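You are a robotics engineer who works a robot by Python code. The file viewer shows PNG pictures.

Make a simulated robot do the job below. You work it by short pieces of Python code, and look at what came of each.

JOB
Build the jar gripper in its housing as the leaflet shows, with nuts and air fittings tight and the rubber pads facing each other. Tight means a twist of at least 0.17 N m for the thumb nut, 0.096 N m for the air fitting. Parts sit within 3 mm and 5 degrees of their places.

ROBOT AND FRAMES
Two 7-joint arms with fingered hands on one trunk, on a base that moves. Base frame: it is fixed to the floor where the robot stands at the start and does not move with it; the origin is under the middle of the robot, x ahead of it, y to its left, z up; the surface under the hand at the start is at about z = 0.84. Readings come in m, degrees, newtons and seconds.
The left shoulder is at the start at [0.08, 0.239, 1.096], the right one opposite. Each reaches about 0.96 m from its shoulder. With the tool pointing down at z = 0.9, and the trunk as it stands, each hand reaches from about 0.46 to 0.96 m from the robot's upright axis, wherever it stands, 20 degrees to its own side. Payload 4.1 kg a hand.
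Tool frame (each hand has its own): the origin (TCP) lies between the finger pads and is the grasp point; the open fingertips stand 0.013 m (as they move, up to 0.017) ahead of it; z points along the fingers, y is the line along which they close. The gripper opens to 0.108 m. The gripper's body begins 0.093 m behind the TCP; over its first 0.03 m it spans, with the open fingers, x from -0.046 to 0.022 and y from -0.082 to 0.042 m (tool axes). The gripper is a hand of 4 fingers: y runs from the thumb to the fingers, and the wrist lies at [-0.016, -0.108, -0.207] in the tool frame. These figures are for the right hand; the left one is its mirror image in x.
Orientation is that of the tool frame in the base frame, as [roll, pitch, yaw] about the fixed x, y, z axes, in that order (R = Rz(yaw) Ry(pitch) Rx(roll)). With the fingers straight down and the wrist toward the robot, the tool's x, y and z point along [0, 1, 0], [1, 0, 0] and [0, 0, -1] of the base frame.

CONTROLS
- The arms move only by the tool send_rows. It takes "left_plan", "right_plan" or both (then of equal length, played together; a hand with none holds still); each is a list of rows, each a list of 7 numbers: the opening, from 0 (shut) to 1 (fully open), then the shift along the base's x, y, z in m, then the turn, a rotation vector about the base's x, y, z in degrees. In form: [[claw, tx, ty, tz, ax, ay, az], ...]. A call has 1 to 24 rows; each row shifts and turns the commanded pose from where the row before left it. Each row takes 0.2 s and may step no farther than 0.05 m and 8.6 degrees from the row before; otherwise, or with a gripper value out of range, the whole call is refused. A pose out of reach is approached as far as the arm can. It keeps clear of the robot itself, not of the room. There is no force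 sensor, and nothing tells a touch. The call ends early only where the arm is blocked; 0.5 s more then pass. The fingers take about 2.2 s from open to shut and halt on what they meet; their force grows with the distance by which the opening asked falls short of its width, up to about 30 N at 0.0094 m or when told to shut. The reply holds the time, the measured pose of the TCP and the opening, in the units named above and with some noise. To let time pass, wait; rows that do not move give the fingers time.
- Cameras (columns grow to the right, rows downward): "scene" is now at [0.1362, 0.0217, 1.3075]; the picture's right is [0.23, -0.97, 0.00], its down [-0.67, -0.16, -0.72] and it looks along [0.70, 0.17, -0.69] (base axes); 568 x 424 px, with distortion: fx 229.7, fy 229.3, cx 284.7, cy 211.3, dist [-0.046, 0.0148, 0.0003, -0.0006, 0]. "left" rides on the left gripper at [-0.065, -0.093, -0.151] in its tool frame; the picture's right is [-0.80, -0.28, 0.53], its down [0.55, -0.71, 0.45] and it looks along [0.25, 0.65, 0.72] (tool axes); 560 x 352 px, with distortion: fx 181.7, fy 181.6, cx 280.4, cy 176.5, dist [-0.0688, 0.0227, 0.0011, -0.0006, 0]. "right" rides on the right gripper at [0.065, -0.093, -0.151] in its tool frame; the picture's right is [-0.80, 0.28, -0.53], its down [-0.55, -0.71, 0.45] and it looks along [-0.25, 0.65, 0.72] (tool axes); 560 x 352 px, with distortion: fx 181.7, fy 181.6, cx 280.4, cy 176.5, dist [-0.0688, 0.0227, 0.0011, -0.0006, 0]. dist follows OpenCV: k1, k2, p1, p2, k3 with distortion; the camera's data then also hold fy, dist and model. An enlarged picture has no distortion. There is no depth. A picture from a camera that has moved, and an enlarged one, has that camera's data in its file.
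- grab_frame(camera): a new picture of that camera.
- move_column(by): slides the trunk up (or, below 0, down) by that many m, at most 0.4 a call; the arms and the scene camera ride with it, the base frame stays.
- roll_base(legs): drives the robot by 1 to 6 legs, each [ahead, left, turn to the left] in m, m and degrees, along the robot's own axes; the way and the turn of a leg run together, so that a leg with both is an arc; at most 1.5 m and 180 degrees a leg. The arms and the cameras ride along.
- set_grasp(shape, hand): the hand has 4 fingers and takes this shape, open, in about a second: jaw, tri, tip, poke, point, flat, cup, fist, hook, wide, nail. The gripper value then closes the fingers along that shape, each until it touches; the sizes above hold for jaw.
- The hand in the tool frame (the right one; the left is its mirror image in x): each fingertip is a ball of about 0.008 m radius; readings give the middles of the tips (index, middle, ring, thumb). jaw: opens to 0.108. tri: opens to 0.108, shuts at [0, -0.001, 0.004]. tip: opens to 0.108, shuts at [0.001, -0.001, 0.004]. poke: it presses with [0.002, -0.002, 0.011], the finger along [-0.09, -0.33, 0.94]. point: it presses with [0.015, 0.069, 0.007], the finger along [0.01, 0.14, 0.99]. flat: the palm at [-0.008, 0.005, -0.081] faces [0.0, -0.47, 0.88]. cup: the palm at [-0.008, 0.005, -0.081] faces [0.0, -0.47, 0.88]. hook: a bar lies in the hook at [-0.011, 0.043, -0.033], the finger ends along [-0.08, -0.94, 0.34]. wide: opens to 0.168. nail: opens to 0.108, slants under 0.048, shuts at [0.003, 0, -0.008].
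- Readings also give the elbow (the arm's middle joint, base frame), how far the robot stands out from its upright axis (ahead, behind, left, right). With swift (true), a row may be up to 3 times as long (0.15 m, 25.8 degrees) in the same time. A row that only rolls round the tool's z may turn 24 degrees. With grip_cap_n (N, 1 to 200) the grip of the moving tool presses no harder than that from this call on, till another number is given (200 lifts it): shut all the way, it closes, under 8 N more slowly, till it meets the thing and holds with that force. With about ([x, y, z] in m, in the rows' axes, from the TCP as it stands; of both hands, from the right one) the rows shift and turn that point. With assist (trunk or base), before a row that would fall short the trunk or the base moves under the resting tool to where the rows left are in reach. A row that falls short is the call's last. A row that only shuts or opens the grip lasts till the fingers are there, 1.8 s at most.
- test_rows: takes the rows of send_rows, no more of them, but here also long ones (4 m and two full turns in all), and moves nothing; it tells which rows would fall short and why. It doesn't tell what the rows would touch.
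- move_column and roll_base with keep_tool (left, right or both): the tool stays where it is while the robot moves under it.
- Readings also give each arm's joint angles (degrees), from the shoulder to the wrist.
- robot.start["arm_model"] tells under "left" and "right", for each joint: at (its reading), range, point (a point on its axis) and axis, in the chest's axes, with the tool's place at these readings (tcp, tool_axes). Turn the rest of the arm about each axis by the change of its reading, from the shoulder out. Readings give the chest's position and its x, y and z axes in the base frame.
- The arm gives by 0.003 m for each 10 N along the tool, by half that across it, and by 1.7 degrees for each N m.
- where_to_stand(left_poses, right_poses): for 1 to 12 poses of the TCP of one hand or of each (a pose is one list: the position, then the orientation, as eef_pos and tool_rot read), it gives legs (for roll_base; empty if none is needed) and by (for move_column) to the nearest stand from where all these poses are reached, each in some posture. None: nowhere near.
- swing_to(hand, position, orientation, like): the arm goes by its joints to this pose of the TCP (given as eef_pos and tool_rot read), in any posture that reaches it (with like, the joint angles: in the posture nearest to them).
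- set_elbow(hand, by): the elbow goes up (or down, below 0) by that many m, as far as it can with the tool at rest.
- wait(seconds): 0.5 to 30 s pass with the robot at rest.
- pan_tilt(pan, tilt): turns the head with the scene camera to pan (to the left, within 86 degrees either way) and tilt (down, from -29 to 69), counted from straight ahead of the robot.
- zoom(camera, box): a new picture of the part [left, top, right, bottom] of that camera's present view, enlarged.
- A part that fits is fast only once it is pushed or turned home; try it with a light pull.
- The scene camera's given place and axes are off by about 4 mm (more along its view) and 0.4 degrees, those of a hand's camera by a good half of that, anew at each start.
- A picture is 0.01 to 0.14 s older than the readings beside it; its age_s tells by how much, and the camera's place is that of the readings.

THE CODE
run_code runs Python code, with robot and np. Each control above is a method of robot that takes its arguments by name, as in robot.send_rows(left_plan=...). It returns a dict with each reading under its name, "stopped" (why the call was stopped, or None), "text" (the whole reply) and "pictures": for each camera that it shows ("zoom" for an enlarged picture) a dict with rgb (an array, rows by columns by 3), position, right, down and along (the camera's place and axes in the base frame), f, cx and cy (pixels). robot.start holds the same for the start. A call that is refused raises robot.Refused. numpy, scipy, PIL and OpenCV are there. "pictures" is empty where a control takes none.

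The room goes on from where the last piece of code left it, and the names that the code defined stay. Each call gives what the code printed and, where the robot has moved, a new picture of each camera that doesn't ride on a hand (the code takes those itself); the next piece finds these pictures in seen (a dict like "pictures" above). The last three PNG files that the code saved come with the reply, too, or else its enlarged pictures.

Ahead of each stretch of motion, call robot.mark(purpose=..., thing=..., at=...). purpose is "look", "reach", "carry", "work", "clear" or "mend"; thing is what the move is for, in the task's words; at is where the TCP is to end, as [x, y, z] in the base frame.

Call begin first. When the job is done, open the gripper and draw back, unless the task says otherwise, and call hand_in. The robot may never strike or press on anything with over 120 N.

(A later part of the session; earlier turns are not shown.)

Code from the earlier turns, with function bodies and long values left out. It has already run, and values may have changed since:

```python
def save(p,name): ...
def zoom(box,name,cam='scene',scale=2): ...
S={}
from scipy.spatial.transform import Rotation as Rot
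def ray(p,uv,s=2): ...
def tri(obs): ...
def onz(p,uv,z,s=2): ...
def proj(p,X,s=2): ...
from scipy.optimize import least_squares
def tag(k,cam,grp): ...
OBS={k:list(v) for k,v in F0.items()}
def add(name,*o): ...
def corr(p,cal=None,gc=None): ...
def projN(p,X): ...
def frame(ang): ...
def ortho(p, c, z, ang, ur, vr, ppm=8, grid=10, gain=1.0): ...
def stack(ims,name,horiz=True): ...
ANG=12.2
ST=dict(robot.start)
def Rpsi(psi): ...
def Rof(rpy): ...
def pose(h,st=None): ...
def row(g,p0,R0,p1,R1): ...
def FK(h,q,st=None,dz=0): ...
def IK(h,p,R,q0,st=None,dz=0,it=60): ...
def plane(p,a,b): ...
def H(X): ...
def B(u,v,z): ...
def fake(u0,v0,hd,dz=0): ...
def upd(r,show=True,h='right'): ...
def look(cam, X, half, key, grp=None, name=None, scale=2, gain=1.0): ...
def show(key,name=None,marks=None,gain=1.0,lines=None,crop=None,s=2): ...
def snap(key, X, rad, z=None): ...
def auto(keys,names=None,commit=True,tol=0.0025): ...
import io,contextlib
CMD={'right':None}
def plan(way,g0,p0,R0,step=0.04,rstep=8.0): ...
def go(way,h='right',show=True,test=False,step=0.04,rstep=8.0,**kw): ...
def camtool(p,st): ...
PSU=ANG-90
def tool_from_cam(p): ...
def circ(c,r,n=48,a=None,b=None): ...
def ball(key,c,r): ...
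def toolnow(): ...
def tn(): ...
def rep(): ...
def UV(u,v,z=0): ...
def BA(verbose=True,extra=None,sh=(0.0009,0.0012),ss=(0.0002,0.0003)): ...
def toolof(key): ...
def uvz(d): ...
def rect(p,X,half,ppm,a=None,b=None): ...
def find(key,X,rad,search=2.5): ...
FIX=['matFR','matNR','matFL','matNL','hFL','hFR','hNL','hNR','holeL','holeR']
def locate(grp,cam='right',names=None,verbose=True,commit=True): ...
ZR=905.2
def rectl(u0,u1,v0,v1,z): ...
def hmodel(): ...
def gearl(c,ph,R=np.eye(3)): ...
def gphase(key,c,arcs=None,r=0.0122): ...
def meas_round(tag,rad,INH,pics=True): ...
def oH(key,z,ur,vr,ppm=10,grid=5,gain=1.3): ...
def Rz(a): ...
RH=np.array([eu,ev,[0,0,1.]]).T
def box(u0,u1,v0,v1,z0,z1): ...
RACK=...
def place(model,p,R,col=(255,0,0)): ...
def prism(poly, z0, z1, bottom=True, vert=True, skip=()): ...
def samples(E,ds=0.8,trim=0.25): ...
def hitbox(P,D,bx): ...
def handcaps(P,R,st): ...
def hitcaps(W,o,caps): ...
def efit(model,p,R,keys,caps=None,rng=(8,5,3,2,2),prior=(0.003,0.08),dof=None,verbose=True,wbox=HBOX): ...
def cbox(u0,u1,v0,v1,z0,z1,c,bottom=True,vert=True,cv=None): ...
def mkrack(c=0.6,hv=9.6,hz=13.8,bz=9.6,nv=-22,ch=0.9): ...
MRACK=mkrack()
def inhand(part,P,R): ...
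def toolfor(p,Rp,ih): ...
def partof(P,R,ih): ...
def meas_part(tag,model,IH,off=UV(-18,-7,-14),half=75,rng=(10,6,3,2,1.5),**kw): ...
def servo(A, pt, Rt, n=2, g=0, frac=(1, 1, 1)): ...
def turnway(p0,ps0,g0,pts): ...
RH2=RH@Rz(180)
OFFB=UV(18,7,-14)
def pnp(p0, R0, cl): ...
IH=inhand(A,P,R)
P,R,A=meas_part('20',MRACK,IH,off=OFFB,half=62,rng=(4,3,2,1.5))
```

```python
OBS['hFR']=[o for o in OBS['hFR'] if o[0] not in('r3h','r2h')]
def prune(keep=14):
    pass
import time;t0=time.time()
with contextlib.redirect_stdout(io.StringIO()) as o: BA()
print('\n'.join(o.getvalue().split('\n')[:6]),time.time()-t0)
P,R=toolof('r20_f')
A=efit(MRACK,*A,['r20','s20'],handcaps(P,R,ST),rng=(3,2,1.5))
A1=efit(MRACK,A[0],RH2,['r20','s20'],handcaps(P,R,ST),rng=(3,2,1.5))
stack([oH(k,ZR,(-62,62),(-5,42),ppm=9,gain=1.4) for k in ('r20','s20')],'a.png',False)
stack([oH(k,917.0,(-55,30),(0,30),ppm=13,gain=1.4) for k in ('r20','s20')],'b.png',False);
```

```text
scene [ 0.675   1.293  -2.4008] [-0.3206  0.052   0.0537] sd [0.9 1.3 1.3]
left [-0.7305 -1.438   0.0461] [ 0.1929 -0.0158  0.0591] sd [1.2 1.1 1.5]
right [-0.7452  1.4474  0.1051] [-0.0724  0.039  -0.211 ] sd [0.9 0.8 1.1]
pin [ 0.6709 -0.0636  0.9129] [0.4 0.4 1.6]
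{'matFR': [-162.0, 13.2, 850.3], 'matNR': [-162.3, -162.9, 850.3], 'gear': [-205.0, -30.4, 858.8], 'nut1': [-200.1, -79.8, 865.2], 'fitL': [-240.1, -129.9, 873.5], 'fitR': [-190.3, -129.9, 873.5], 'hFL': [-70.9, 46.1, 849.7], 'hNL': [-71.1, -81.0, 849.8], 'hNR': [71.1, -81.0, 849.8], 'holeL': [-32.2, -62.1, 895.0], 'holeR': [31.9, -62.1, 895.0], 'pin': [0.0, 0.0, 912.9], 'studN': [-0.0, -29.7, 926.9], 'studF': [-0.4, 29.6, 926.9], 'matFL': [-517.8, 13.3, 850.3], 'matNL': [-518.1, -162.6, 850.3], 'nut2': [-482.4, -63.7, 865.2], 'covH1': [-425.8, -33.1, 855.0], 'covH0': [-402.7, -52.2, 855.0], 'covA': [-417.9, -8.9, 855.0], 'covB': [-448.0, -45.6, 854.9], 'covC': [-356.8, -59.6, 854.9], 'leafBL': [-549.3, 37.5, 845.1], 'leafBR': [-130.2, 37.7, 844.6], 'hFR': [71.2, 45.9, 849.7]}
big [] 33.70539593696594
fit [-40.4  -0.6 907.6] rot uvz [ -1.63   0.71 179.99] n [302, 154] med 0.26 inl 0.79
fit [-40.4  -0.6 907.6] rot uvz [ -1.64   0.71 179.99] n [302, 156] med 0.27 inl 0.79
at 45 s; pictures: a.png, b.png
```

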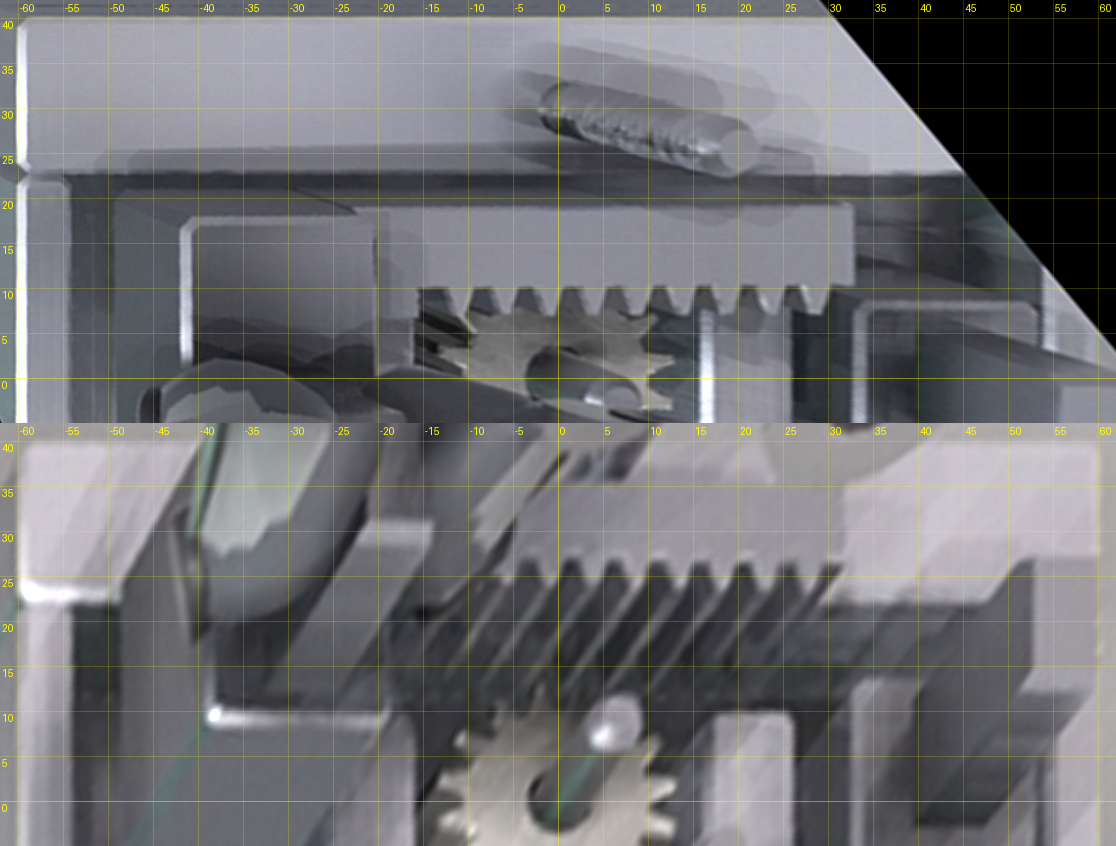

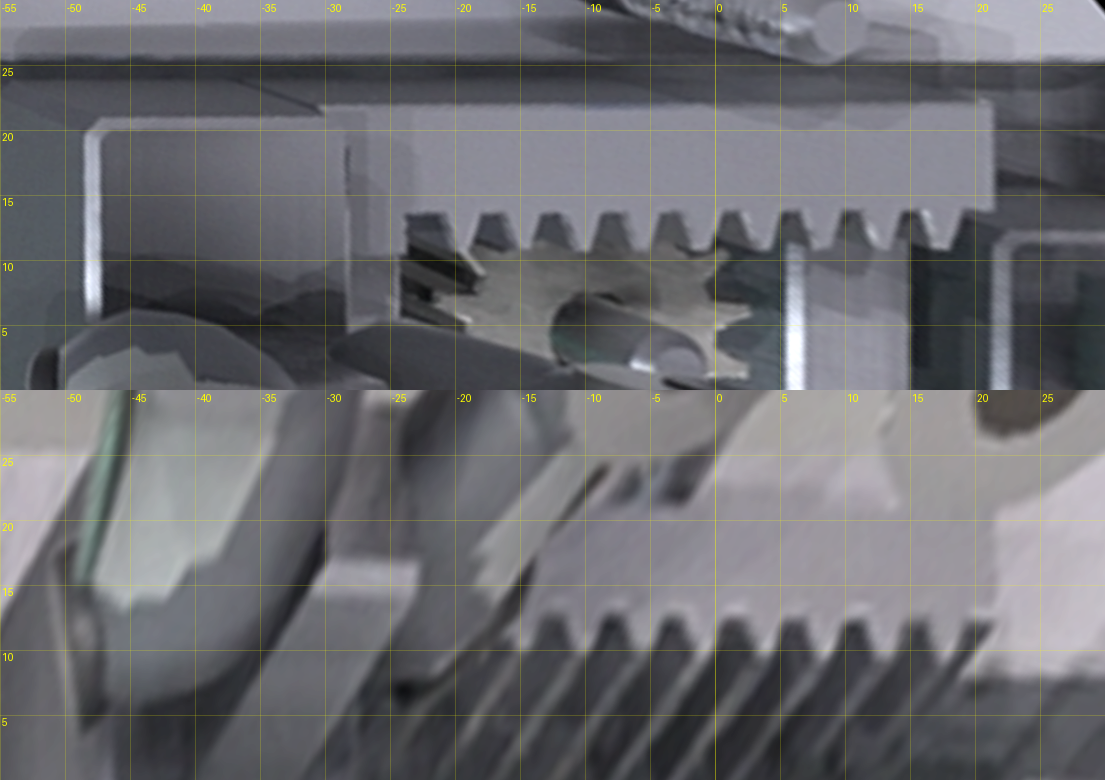

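```python
ZR=904.8;ZF=894.9;ZM=849.1
IH=inhand(A,P,R)
p,Rc,_=CMD['right'];rv=RH.T@Rot.from_matrix(RH2@A[1].T).as_rotvec();D=Rot.from_rotvec(RH@(rv*0.85)).as_matrix()
p1=B(-39.4,-0.1,907.0)+D@(p-A[0])
go([(p1,D@Rc,0,2)],show=False)
P,R,A=meas_part('21',MRACK,IH,off=OFFB,half=62,rng=(3,2,1.5));IH=inhand(A,P,R)
e=H(A[0]);du,dv=-39.6-e[0],-0.1-e[1];print(du,dv)
if abs(du)<0.8 and abs(dv)<0.6:
    p,Rc,_=CMD['right']
    go([(p+UV(du,dv,-1),Rc,0),(p+UV(du,dv,-6.2),Rc,0,3)])
    P,R,A=meas_part('22',MRACK,IH,off=OFFB,half=62,rng=(3,2,1.5))
    show('r22','a.png',gain=1.3,lines=place(RACK,*A));show('s22','b.png',gain=1.3,s=4,crop=(600,500,1700,1250))
else: show('r21','a.png',gain=1.3,lines=place(RACK,*A))
```

```text
r21 {'hFL': 0.3, 'hFR': 0.3, 'hNL': 0.6} shift [0.9 0.1 0.6] sd [0.3 0.3 0.2]
   tool [-38.3  -0.9 936.1] tool-cmd [-0.31 -1.86  1.02] eef-tool [-0.04  1.45 -0.49] rot [ 0.09 -0.15 -0.19]
pred [-38.8  -0.9 907.7] [  0.09   0.25 179.96]
fit [-39.   -0.8 907.8] rot uvz [  0.47   0.4  179.96] n [297, 150] med 0.27 inl 0.82
-0.6000000000000014 0.7000000000000001
at 46 s; pictures: scene, a.png
```

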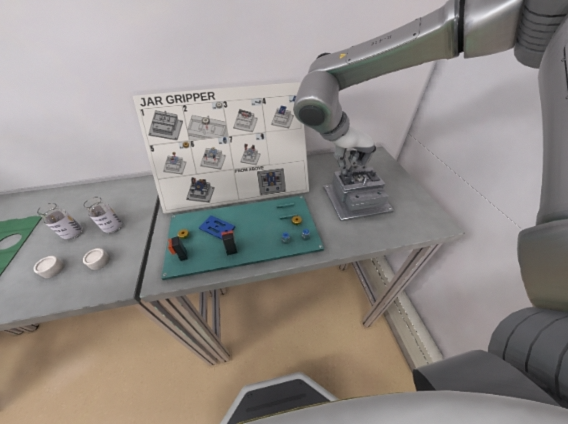

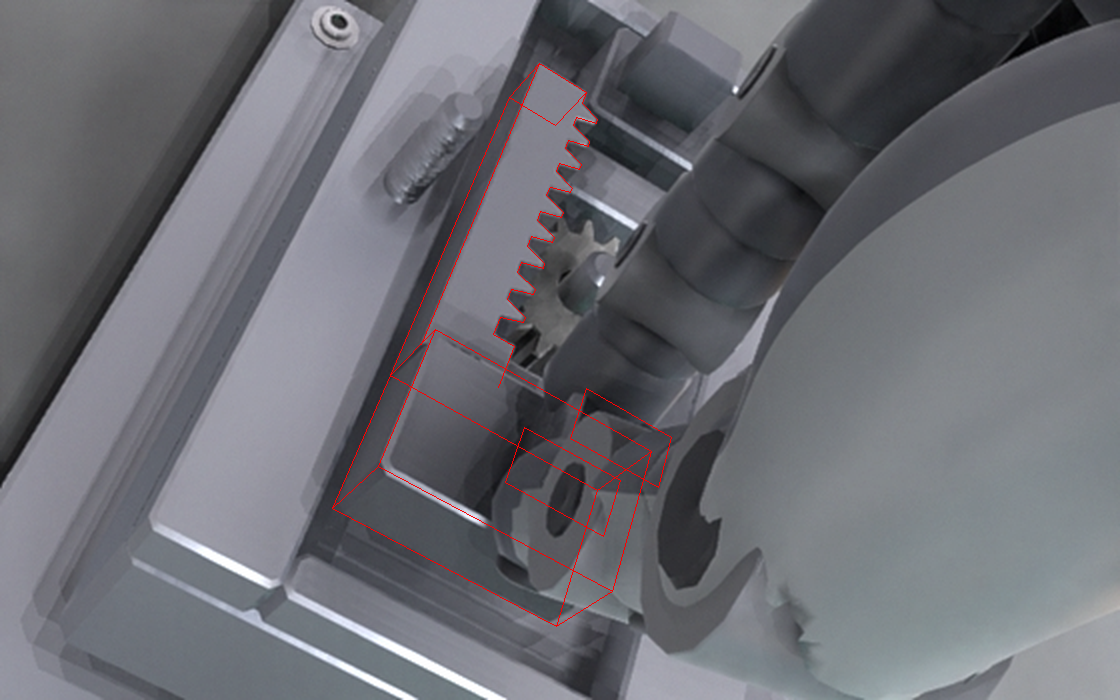

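```python
p,Rc,_=CMD['right']
go([(p+UV(-0.5,0.8,-1),Rc,0),(p+UV(-0.5,0.8,-6.5),Rc,0,3)])
P,R,A=meas_part('22',MRACK,IH,off=OFFB,half=62,rng=(3,2,1.5))
show('r22','a.png',gain=1.3,lines=place(RACK,*A));show('s22','b.png',gain=1.3,s=4,crop=(600,500,1700,1250));
```

```text
t 47.4 stop None H [-38.2   0.6 929.5] rot [176.7, -3.3, 11.1] psi -79.1 w 0.0002 elbow [  76.2 -201.  1289.7] q [112.5, 56.0, -115.8, 96.9, -89.4, 94.5, -34.1]
  tips [[1.2, 6.1, 5.3], [-8.9, -2.3, -63.1], [-27.0, -5.1, -70.6], [0.7, -11.4, 3.0]]
  cmd [-38.5   1.8 928.6] meas-cmd [-1.1 -0.5  0.9]
r22 {'hFL': 0.3, 'hFR': 0.9, 'hNL': 0.3} shift [ 0.2 -0.7  0.8] sd [0.3 0.3 0.2]
   tool [-39.3  -0.  930.3] tool-cmd [-0.82 -1.82  1.72] eef-tool [ 1.08  0.59 -0.79] rot [ 0.06 -0.11 -0.18]
pred [-40.   0. 902.] [  0.42   0.38 179.96]
fit [-40.2   0.3 901.9] rot uvz [  1.26   0.54 179.76] n [228, 148] med 0.27 inl 0.86
at 47 s; pictures: scene, a.png, b.png
```

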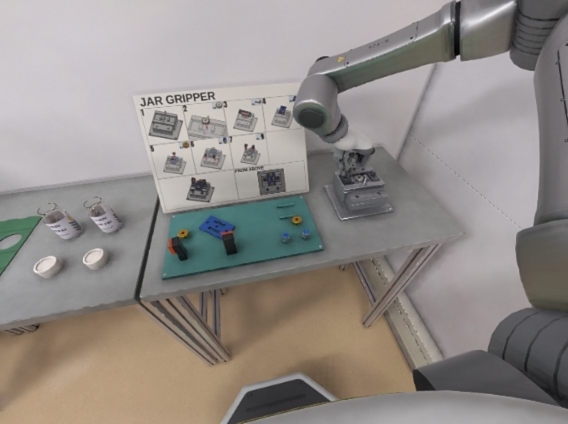

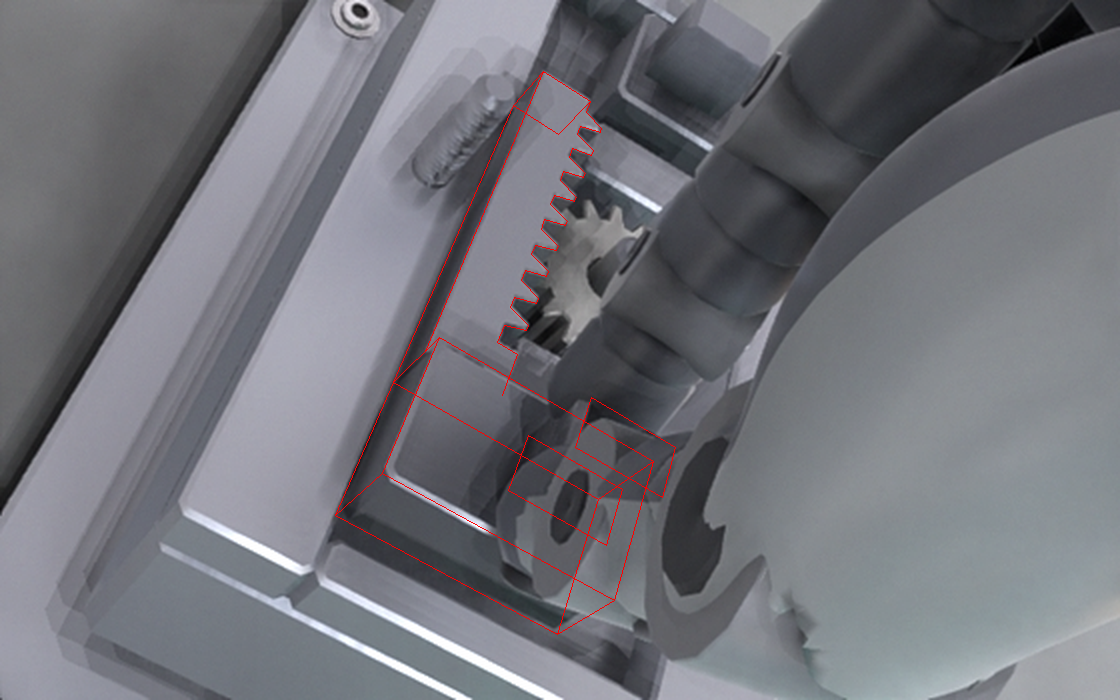

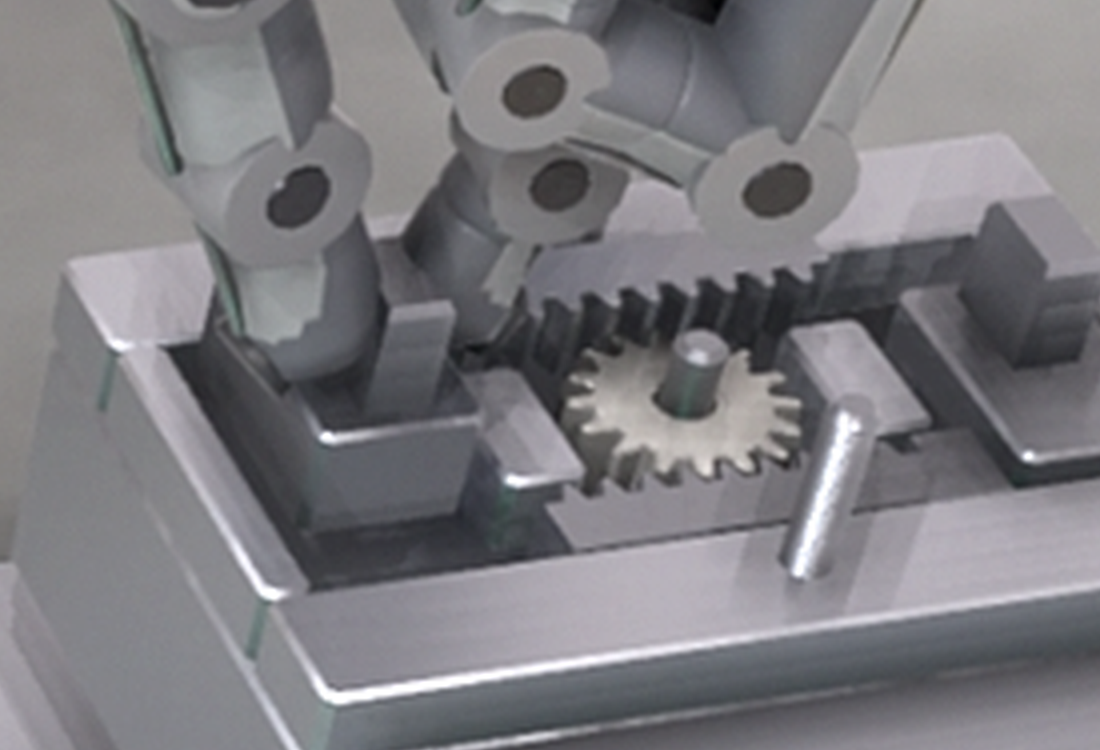

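```python
p,Rc,_=CMD['right']
go([(p+UV(0.3,-0.1,-6.8),Rc,0,3)],show=False)
P,R,A=meas_part('23',MRACK,IH,off=OFFB,half=62,rng=(3,2,1.5))
if abs(H(A[0])[2]-ZF)<1.0:
    robot.mark(purpose='clear',thing='second rack',at=B(-50,-5,958).round(4).tolist())
    p=CMD['right'][0]
    go([(p,Rc,0.17),(p+UV(0,0,18),Rc,0.2),(B(-52,-5,960),Rpsi(PSU+4),0.3)])
    P,R=locate('r24');look('right',B(-5,0,905),60,'r24');look('scene',B(0,0,905),45,'s24');locate('s24','scene',commit=False,verbose=False)
    RB_=efit(MRACK,*A,['r24','s24'],handcaps(P,R,ST),rng=(4,3,2,1.5));RA_=efit(MRACK,B(39.5,0,ZF),RH,['r24','s24'],handcaps(P,R,ST),rng=(4,3,2,1.5))
    show('r24','a.png',gain=1.3);show('s24','b.png',gain=1.3,s=4,crop=(600,500,1700,1250))
else: show('r23','a.png',gain=1.3,lines=place(RACK,*A));show('s23','b.png',gain=1.3,s=4,crop=(600,500,1700,1250))
```

```text
r23 {'hFL': 0.6, 'hFR': 0.2, 'hNL': 0.4} shift [ 0.1  0.1 -0.5] sd [0.3 0.2 0.2]
   tool [-38.5  -0.3 923.3] tool-cmd [-0.29 -2.02  1.51] eef-tool [0.03 0.83 0.02] rot [ 0.02 -0.11 -0.24]
pred [-39.1  -0.3 895. ] [  0.41   0.35 179.91]
fit [-39.   -0.3 895.1] rot uvz [   0.38   -0.2  -179.71] n [263, 144] med 0.27 inl 0.86
t 50.4 stop None H [-50.2  -6.  960.5] rot [-179.8, -0.1, 16.3] psi -73.7 w 0.0329 elbow [  87.5 -214.8 1307.8] q [115.5, 58.5, -114.5, 97.6, -86.5, 94.4, -42.5]
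  tips [[0.2, 24.4, 3.7], [-9.9, -3.8, -51.5], [-26.7, -8.2, -59.7], [-2.2, -23.8, 3.2]]
  cmd [-52.  -5. 960.] meas-cmd [-0.6 -2.   0.5]
r24 {'matFR': 0.1, 'hFL': 1.0, 'hFR': 0.5, 'hNL': 0.4} shift [0.2 0.5 0.2] sd [0.3 0.3 0.2]
   tool [-51.   -7.3 961.8] tool-cmd [ 0.97 -2.31  1.8 ] eef-tool [ 0.85  1.34 -1.3 ] rot [ 0.24 -0.08  0.06]
fit [-38.9   0.1 895.1] rot uvz [   1.21   -0.41 -179.06] n [363, 307] med 0.31 inl 0.78
fit [ 39.7   0.1 895.2] rot uvz [ 0.75 -0.51  0.6 ] n [225, 254] med 0.27 inl 0.77
at 50 s; pictures: scene, a.png, b.png
```

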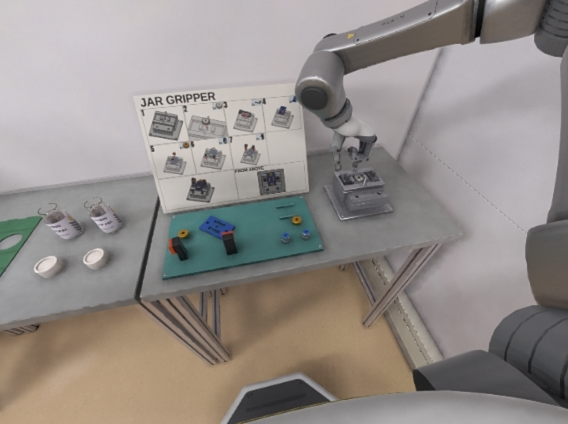

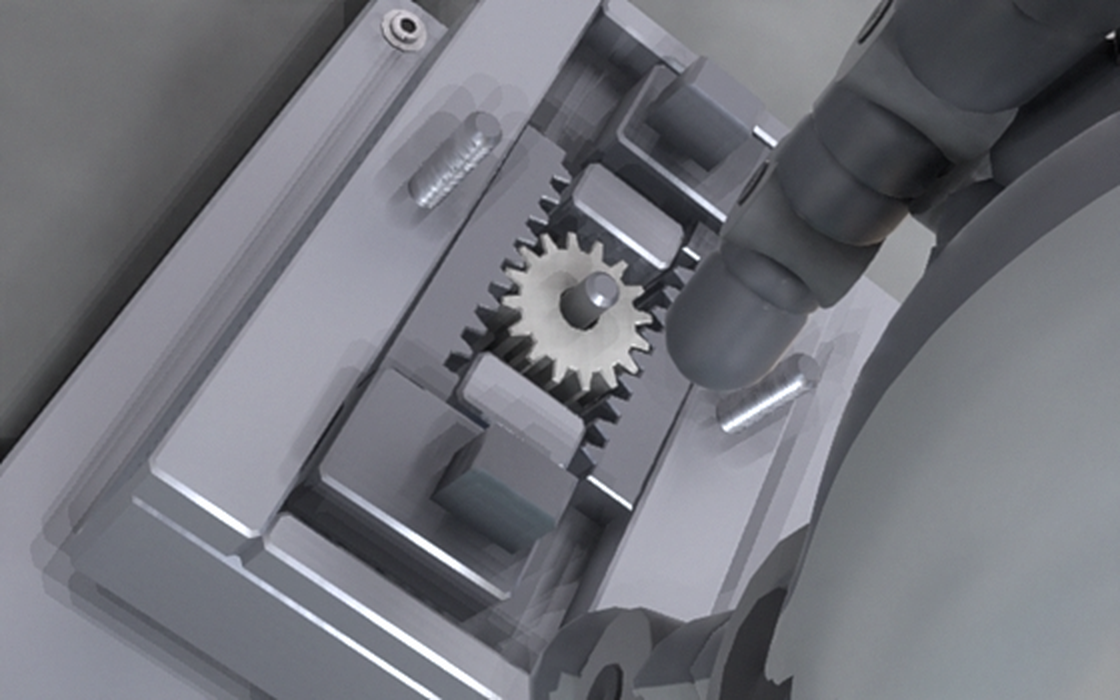

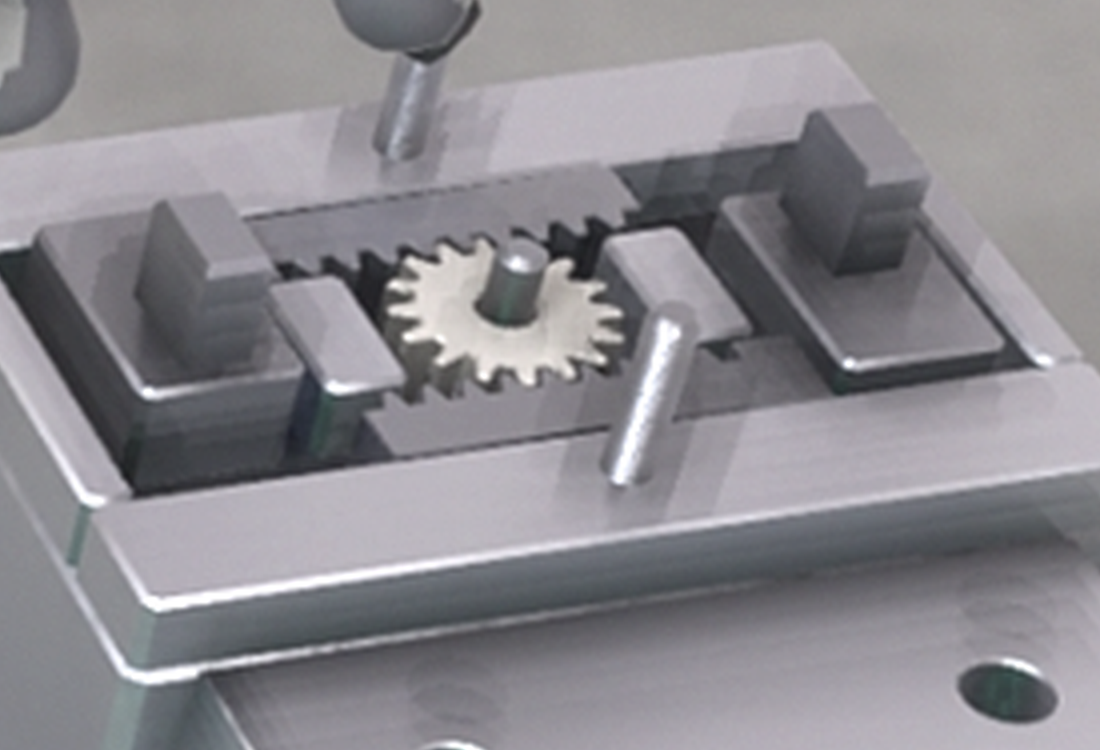

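```python
look('scene',B(-400,-60,855),40,'s24c','s24')
COV=prism([(-24,-40),(24,-40),(24,40),(-24,40)],0,6)
for s in (-1,1):
    e=prism([(s*8,-17),(s*16,-17),(s*16,17),(s*8,17)],0,6,bottom=False,vert=False);COV+=[(a,b,n1,-n2) for a,b,n1,n2 in e]
for v in (-30,0,30):
    e=prism([(3.55*np.cos(t),v+3.55*np.sin(t)) for t in np.linspace(0,2*np.pi,17)[:-1]],0,6,bottom=False,vert=False);COV+=[(a,b,n1,n1) for a,b,n1,n2 in e]
MCOV=(samples(COV),[])
COVL=[[a,b] for a,b,_,_ in COV]
cov=efit(MCOV,B(-402.7,-52.2,849),RH@Rz(50.4),['m1','m11','lm2','rm1b','s24c'],rng=(3,2,1.5))
show('s24c','a.png',lines=place(COVL,*cov),s=4,crop=(500,350,1700,1250))
stack([oH(k,909,(-395,-345),(-150,-100),ppm=10,gain=1.6) for k in ('m11','lm2')],'b.png')
stack([oH(k,909,(-505,-455),(-145,-95),ppm=10,gain=1.6) for k in ('m11','lm2')],'c.png')
psC=ANG+50.4
wayC=[(B(-150,-20,965),Rpsi(PSU+45),0.9),(B(-300,-40,955),Rpsi(PSU+105),0.9),(B(-395,-51,900),Rpsi(psC),0.9),(B(-402.7,-52.2,868),Rpsi(psC),0.9)]
rows,_=plan(wayC,0.9,*CMD['right'][:2],step=0.1,rstep=15);print(len(rows),robot.test_rows(right_plan=rows)['text'])
q=np.array(ST['right_joint angles'])
for w in wayC:
    q,e,pts=IK('right',w[0],w[1],q,it=200);print(q.round(0),round(e,4),H(pts[3]),H(pts[5]))
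```

```text
fit [-402.6  -52.1  848.8] rot uvz [-0.11 -0.22 50.23] n [576, 618, 621, 453, 617] med 0.25 inl 0.82
11 every row is in reach
right fingertips at the last pose, as now bent (base frame): [[0.545, 0.34, 0.865], [0.54, 0.311, 0.92], [0.554, 0.299, 0.929], [0.524, 0.296, 0.866]]
[ 118.   55. -109.  110.  -97.   82.  -61.] 0.0 [  61.6 -211.5 1323.3] [-215.  -108.  1171.9]
[ 115.   50. -101.  113. -105.   56.  -99.] 0.0 [  36.3 -190.5 1310.6] [-256.3 -140.3 1161.9]
[ 108.   41. -101.  104.  -98.   35. -136.] 0.0 [  -9.  -149.  1258.6] [-301.3 -107.4 1106.9]
[ 106.   38. -102.  103. -104.   34. -131.] 0.0 [ -23.6 -139.3 1241.8] [-309.  -108.6 1074.9]
at 50 s; pictures: scene, a.png, b.png, c.png
```

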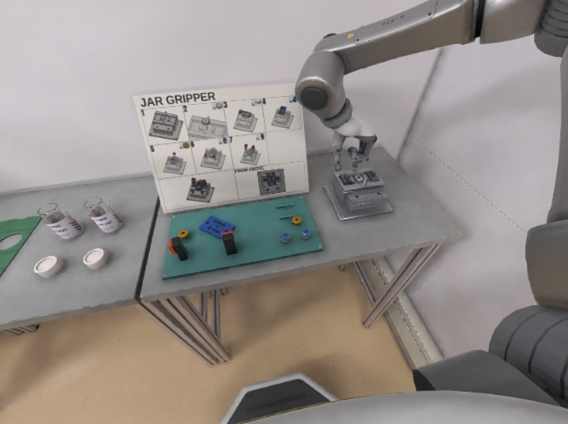

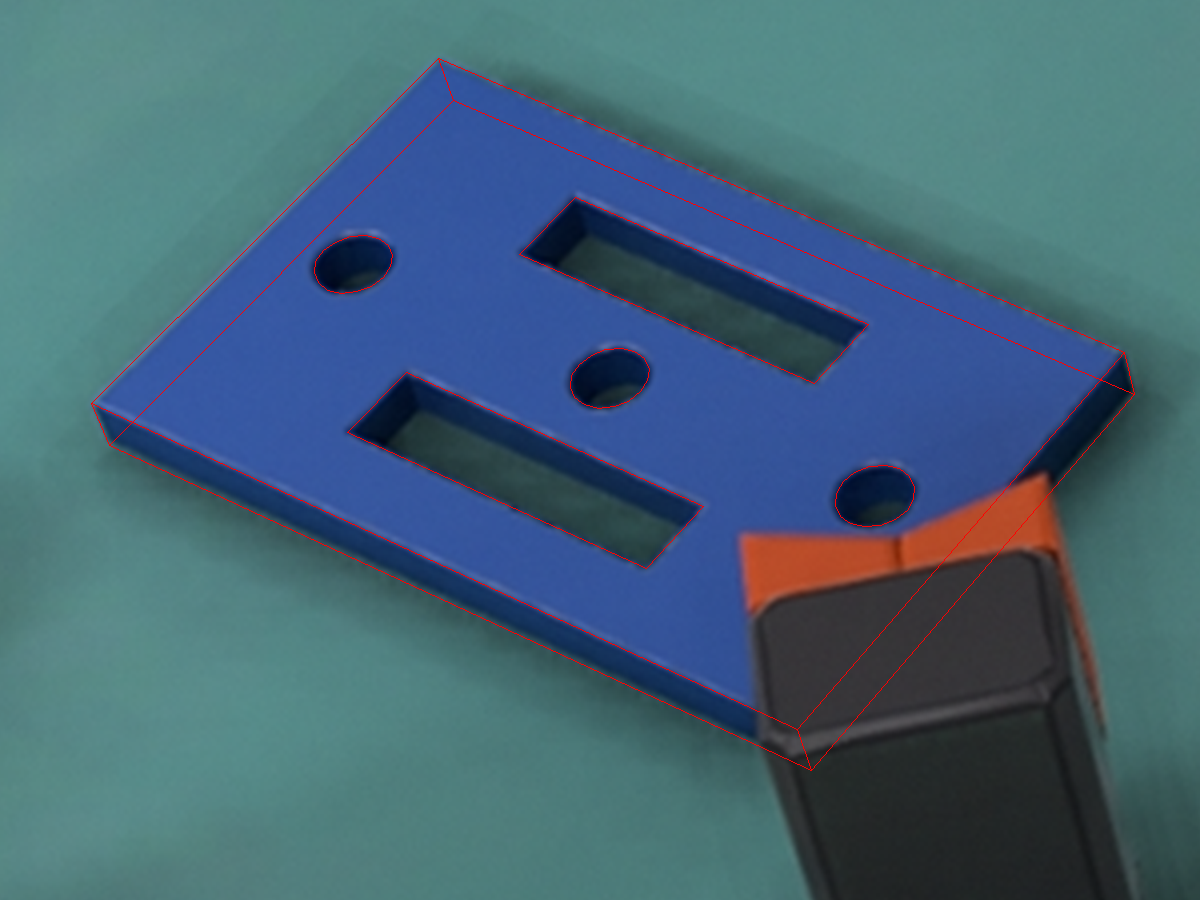

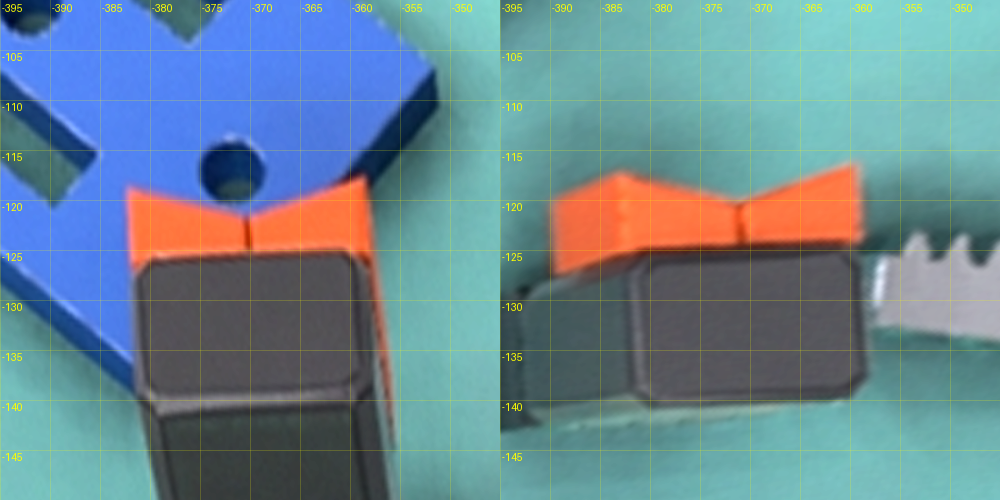

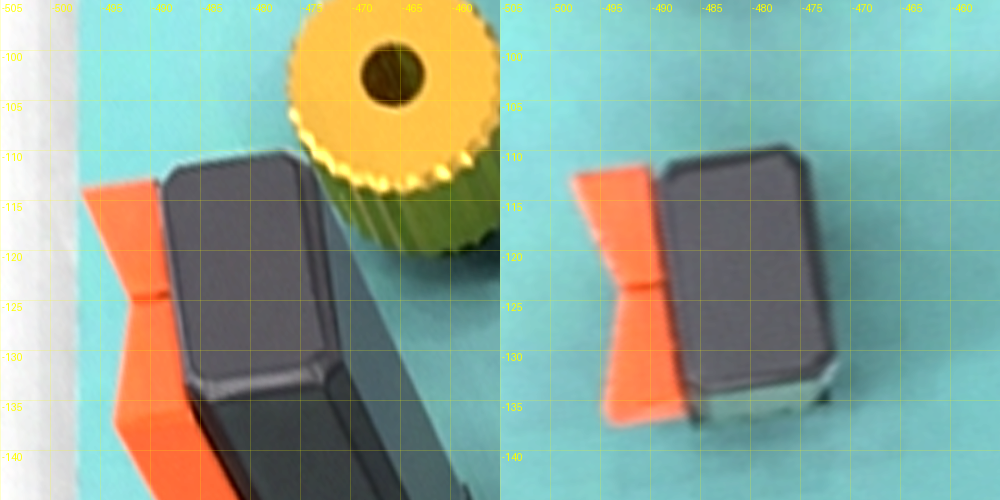

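```python
ZM=848.9
robot.mark(purpose='reach',thing='cover plate',at=B(-402.6,-52.1,861).round(4).tolist())
upd(robot.set_grasp(shape='tri',hand='right'));CMD['right']=(*CMD['right'][:2],1.0)
psC=ANG+50.25;RC=Rpsi(psC)
go([(B(-150,-20,965),Rpsi(PSU+48),0.95),(B(-300,-38,955),Rpsi(PSU+105),0.9),(B(-392,-48,905),RC,0.87),(B(-402,-51.5,880),RC,0.87),(B(-402,-51.5,866),RC,0.87,2)],rstep=8.4)
P,R=locate('r25');look('right',P+UV(0,0,-10),80,'r25');look('scene',P+UV(0,0,-5),45,'s25')
T=[P+R@t for t in np.array(ST['right_fingertips'])];print([(1000*cov[1].T@(T[i]-cov[0])).round(1) for i in (0,1,3)])
show('r25','a.png',gain=1.3,lines=place(COVL,*cov)+[ball('r25',T[i],.008) for i in (0,1,3)]);show('s25','b.png',gain=1.3,s=4,crop=(500,350,1800,1250),lines=[ball('s25',T[i],.008) for i in (0,1,3)]);
```

```text
t 51.3 stop None H [-51.6  -5.8 961.7] rot [-179.7, -0.1, 16.2] psi -73.8 w 0.1017 elbow [  85.9 -217.3 1306.1] q [115.5, 58.4, -114.5, 97.6, -86.4, 94.4, -42.4]
  tips [[8.2, 61.2, 4.2], [-11.1, 55.6, 4.4], [-26.7, -8.2, -59.7], [-7.2, -61.4, 2.4]]
t 55.9 stop None H [-401.4  -51.9  866.5] rot [-179.8, 0.2, 152.6] psi 62.6 w 0.0934 elbow [ -16.7 -139.5 1234.6] q [104.7, 38.7, -100.0, 104.2, -105.1, 36.2, -130.8]
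  tips [[8.9, 54.7, 5.2], [-8.2, 55.5, 2.9], [-26.8, -7.0, -59.2], [-6.2, -54.2, 1.7]]
  cmd [-402.   -51.5  866. ] meas-cmd [-0.2 -0.7  0.5]
r25 {'matFL': 1.1, 'matNL': 0.3, 'covH0': 0.7, 'covH1': 0.6, 'nut2': 0.7} shift [1.  0.5 1.7] sd [0.2 0.2 0.1]
   tool [-400.8  -50.8  867.2] tool-cmd [1.23 0.74 1.16] eef-tool [-0.64 -1.12 -0.66] rot [-0.27 -0.05  0.01]
[array([-6.7, 54. , 13.1]), array([10.4, 54.8, 15.5]), array([  8.4, -54.9,  16.6])]
at 56 s; pictures: scene, a.png, b.png
```

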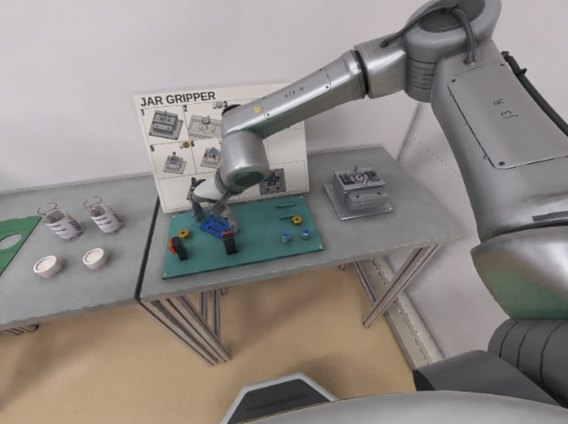

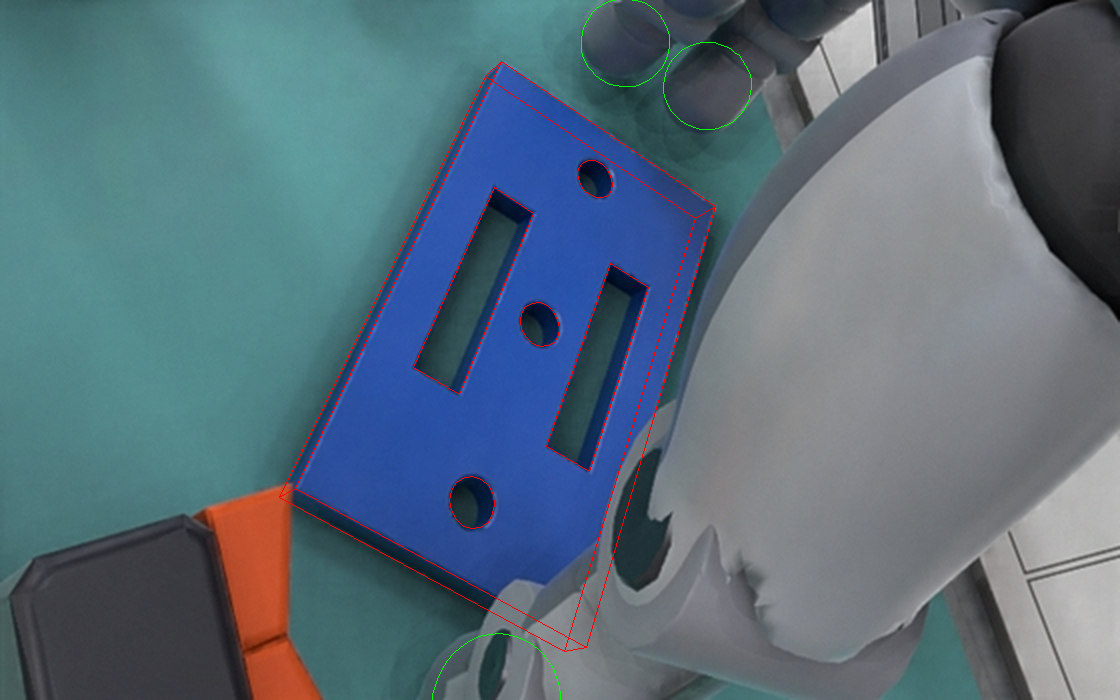

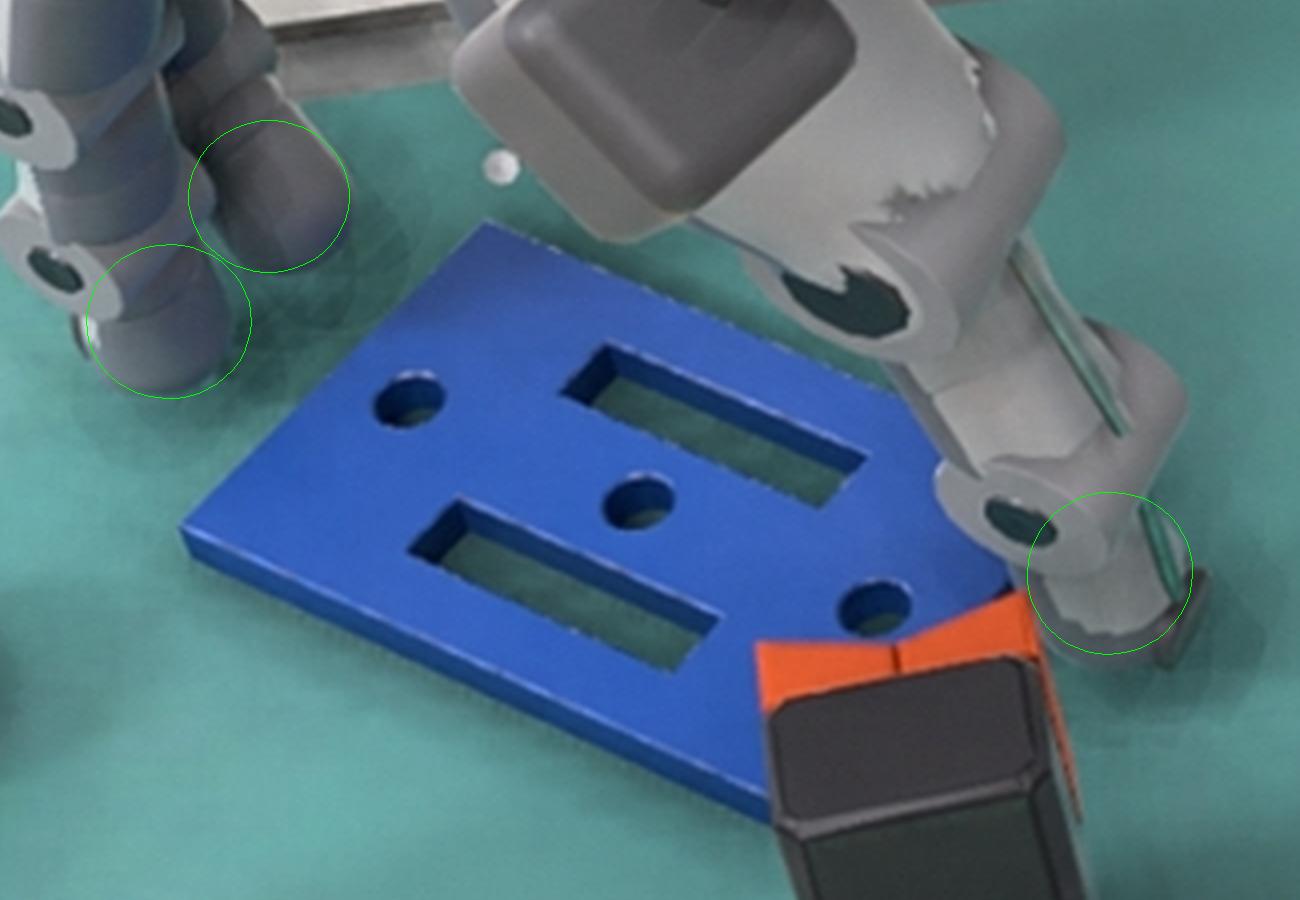

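```python
p,Rc,_=CMD['right']
Rc2=Rot.from_rotvec(np.radians(-0.7)*Rc[:,0]).as_matrix()@Rc
print('thumb/finger dz',(Rc2@np.array([0,-0.05,0]))[2],(Rc2@np.array([0,0.05,0]))[2])
if (Rc2@np.array([0,-0.05,0]))[2]>0: Rc2=Rot.from_rotvec(np.radians(0.7)*Rc[:,0]).as_matrix()@Rc
p1=p+Rc[:,0]*0.0045+UV(0,0,-3)
go([(p1,Rc2,0.8,2),(p1+UV(0,0,-3.6),Rc2,0.8,1)])
def tips_in(part,P,R): return [(1000*part[1].T@(P+R@t-part[0])).round(1) for t in np.array(ST['right_fingertips'])[[0,1,3]]]
P,R=locate('r26');print(tips_in(cov,P,R))
look('scene',P+UV(0,0,-5),45,'s26');T=[P+R@t for t in np.array(ST['right_fingertips'])]
show('s26','b.png',gain=1.3,s=4,crop=(500,350,1800,1250),lines=[ball('s26',T[i],.008) for i in (0,1,3)]);
```

```text
thumb/finger dz -0.0006108500417623583 0.0006108500417623583
t 57.0 stop None H [-404.6  -56.   862.6] rot [179.4, -0.1, 152.5] psi 62.5 w 0.0871 elbow [ -19.4 -136.2 1232.8] q [104.0, 38.3, -99.6, 105.2, -108.1, 36.2, -127.8]
  tips [[8.7, 51.1, 4.8], [-9.5, 50.6, 3.9], [-27.3, -7.0, -59.8], [-5.9, -50.9, 3.7]]
  cmd [-404.9  -55.   859.4] meas-cmd [-1.  -0.5  3.2]
r26 {'matFL': 1.5, 'matNL': 1.3, 'covH0': 1.6, 'covH1': 1.2, 'nut2': 1.6} shift [-0.1 -0.8  1.2] sd [0.2 0.2 0.2]
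   tool [-403.6  -55.6  861.9] tool-cmd [ 1.26 -0.66  2.46] eef-tool [-0.93 -0.39  0.74] rot [ 0.03  0.16 -0.03]
[array([-12.1,  49.6,   9.1]), array([ 6.1, 49.1,  9.9]), array([  2.5, -52.4,   8.5])]
at 57 s; pictures: scene, b.png
```

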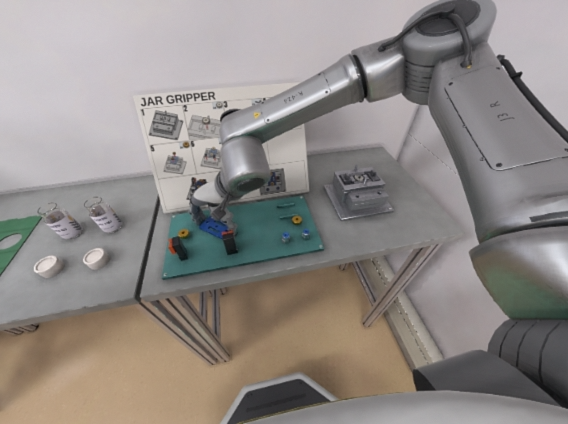

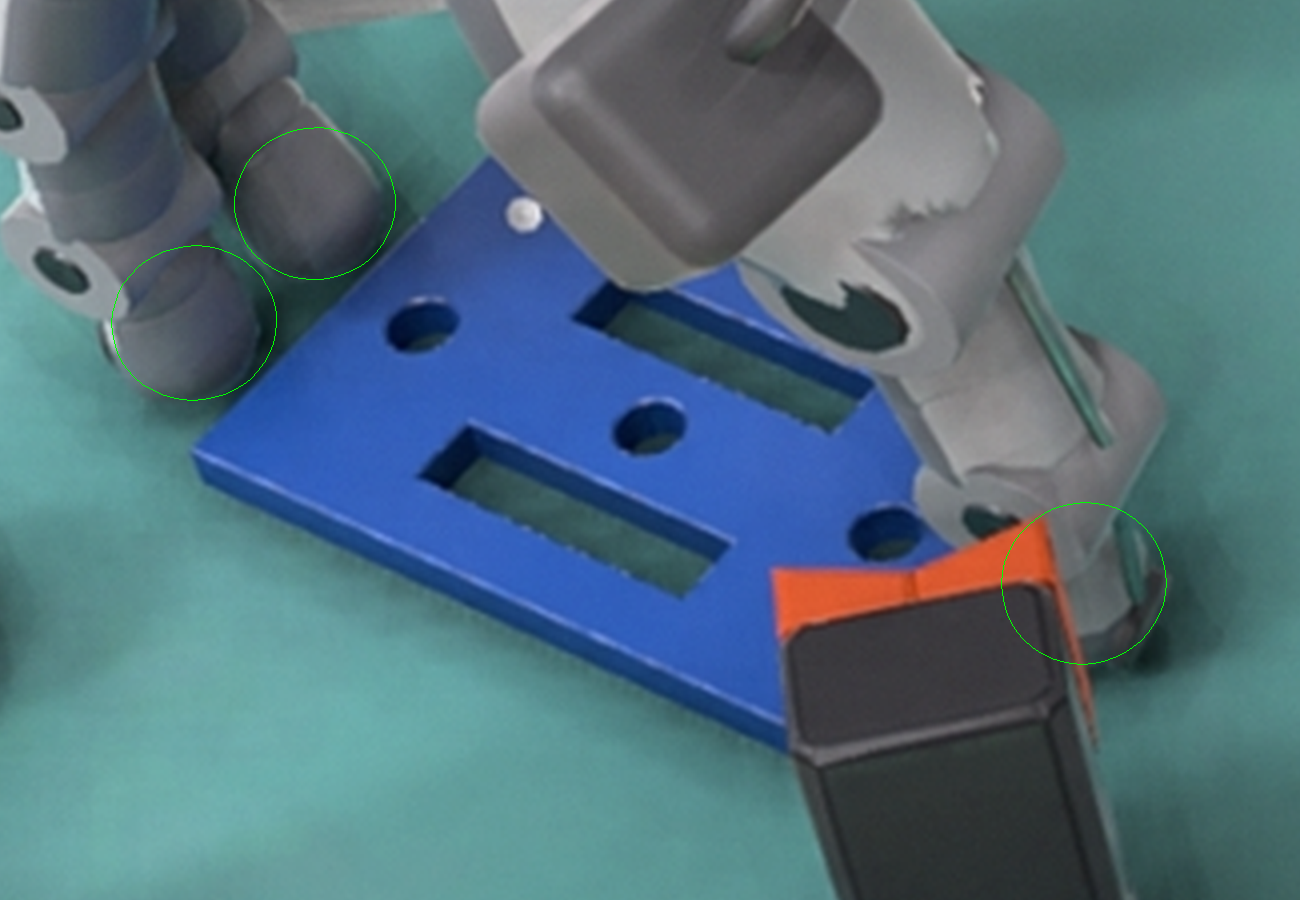

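```python
p,Rc,_=CMD['right']
ax=Rc[:,0];D=Rot.from_rotvec(np.radians(1.5)*ax).as_matrix()
if (D@Rc[:,1])[2]>Rc[2,1]:D=D.T
th=p+Rc@np.array([0,-0.051,0.012]);p1=th+D@(p-th)+Rc[:,1]*0.0008
go([(p1,D@Rc,0.8),(p1,D@Rc,0.0)],grip_cap_n=8)
P,R=locate('r27',names=FIX+['nut1','nut2']);look('right',P+UV(0,0,-10),85,'r27');look('scene',P+UV(0,0,-5),45,'s27');locate('s27','scene',names=FIX,commit=False,verbose=False)
A=efit(MCOV,*cov,['r27','s27'],handcaps(P,R,ST),rng=(8,5,3,2,1.5));print(tips_in(A,P,R))
show('r27','a.png',gain=1.3,lines=place(COVL,*A));show('s27','b.png',gain=1.3,s=4,crop=(500,350,1800,1250));
```

```text
t 58.2 stop None H [-406.7  -55.5  862.7] rot [-179.6, 0.1, 152.6] psi 62.6 w 0.0782 elbow [ -23.3 -138.8 1232.6] q [104.4, 37.7, -99.9, 104.0, -105.9, 36.5, -129.7]
  tips [[10.3, 44.9, 3.8], [-9.7, 46.5, 4.0], [-26.9, -7.3, -58.9], [-4.9, -49.5, 1.9]]
  cmd [-405.7  -54.2  858.1] meas-cmd [-1.5  0.7  4.6]
r27 {'matFL': 0.3, 'matNL': 0.4, 'nut2': 0.2} shift [ 0.9 -0.   0.4] sd [0.2 0.2 0.2]
   tool [-405.8  -54.   862.4] tool-cmd [-0.1   0.23  4.37] eef-tool [-0.87 -1.53  0.26] rot [ 0.2  -0.3   0.01]
fit [-402.8  -52.3  849. ] rot uvz [-0.03 -0.22 50.94] n [473, 458] med 0.25 inl 0.81
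[array([-13. ,  46.2,   9.4]), array([ 7. , 47.6,  9.2]), array([  1.1, -48.4,  11.8])]
at 58 s; pictures: scene, a.png, b.png
```

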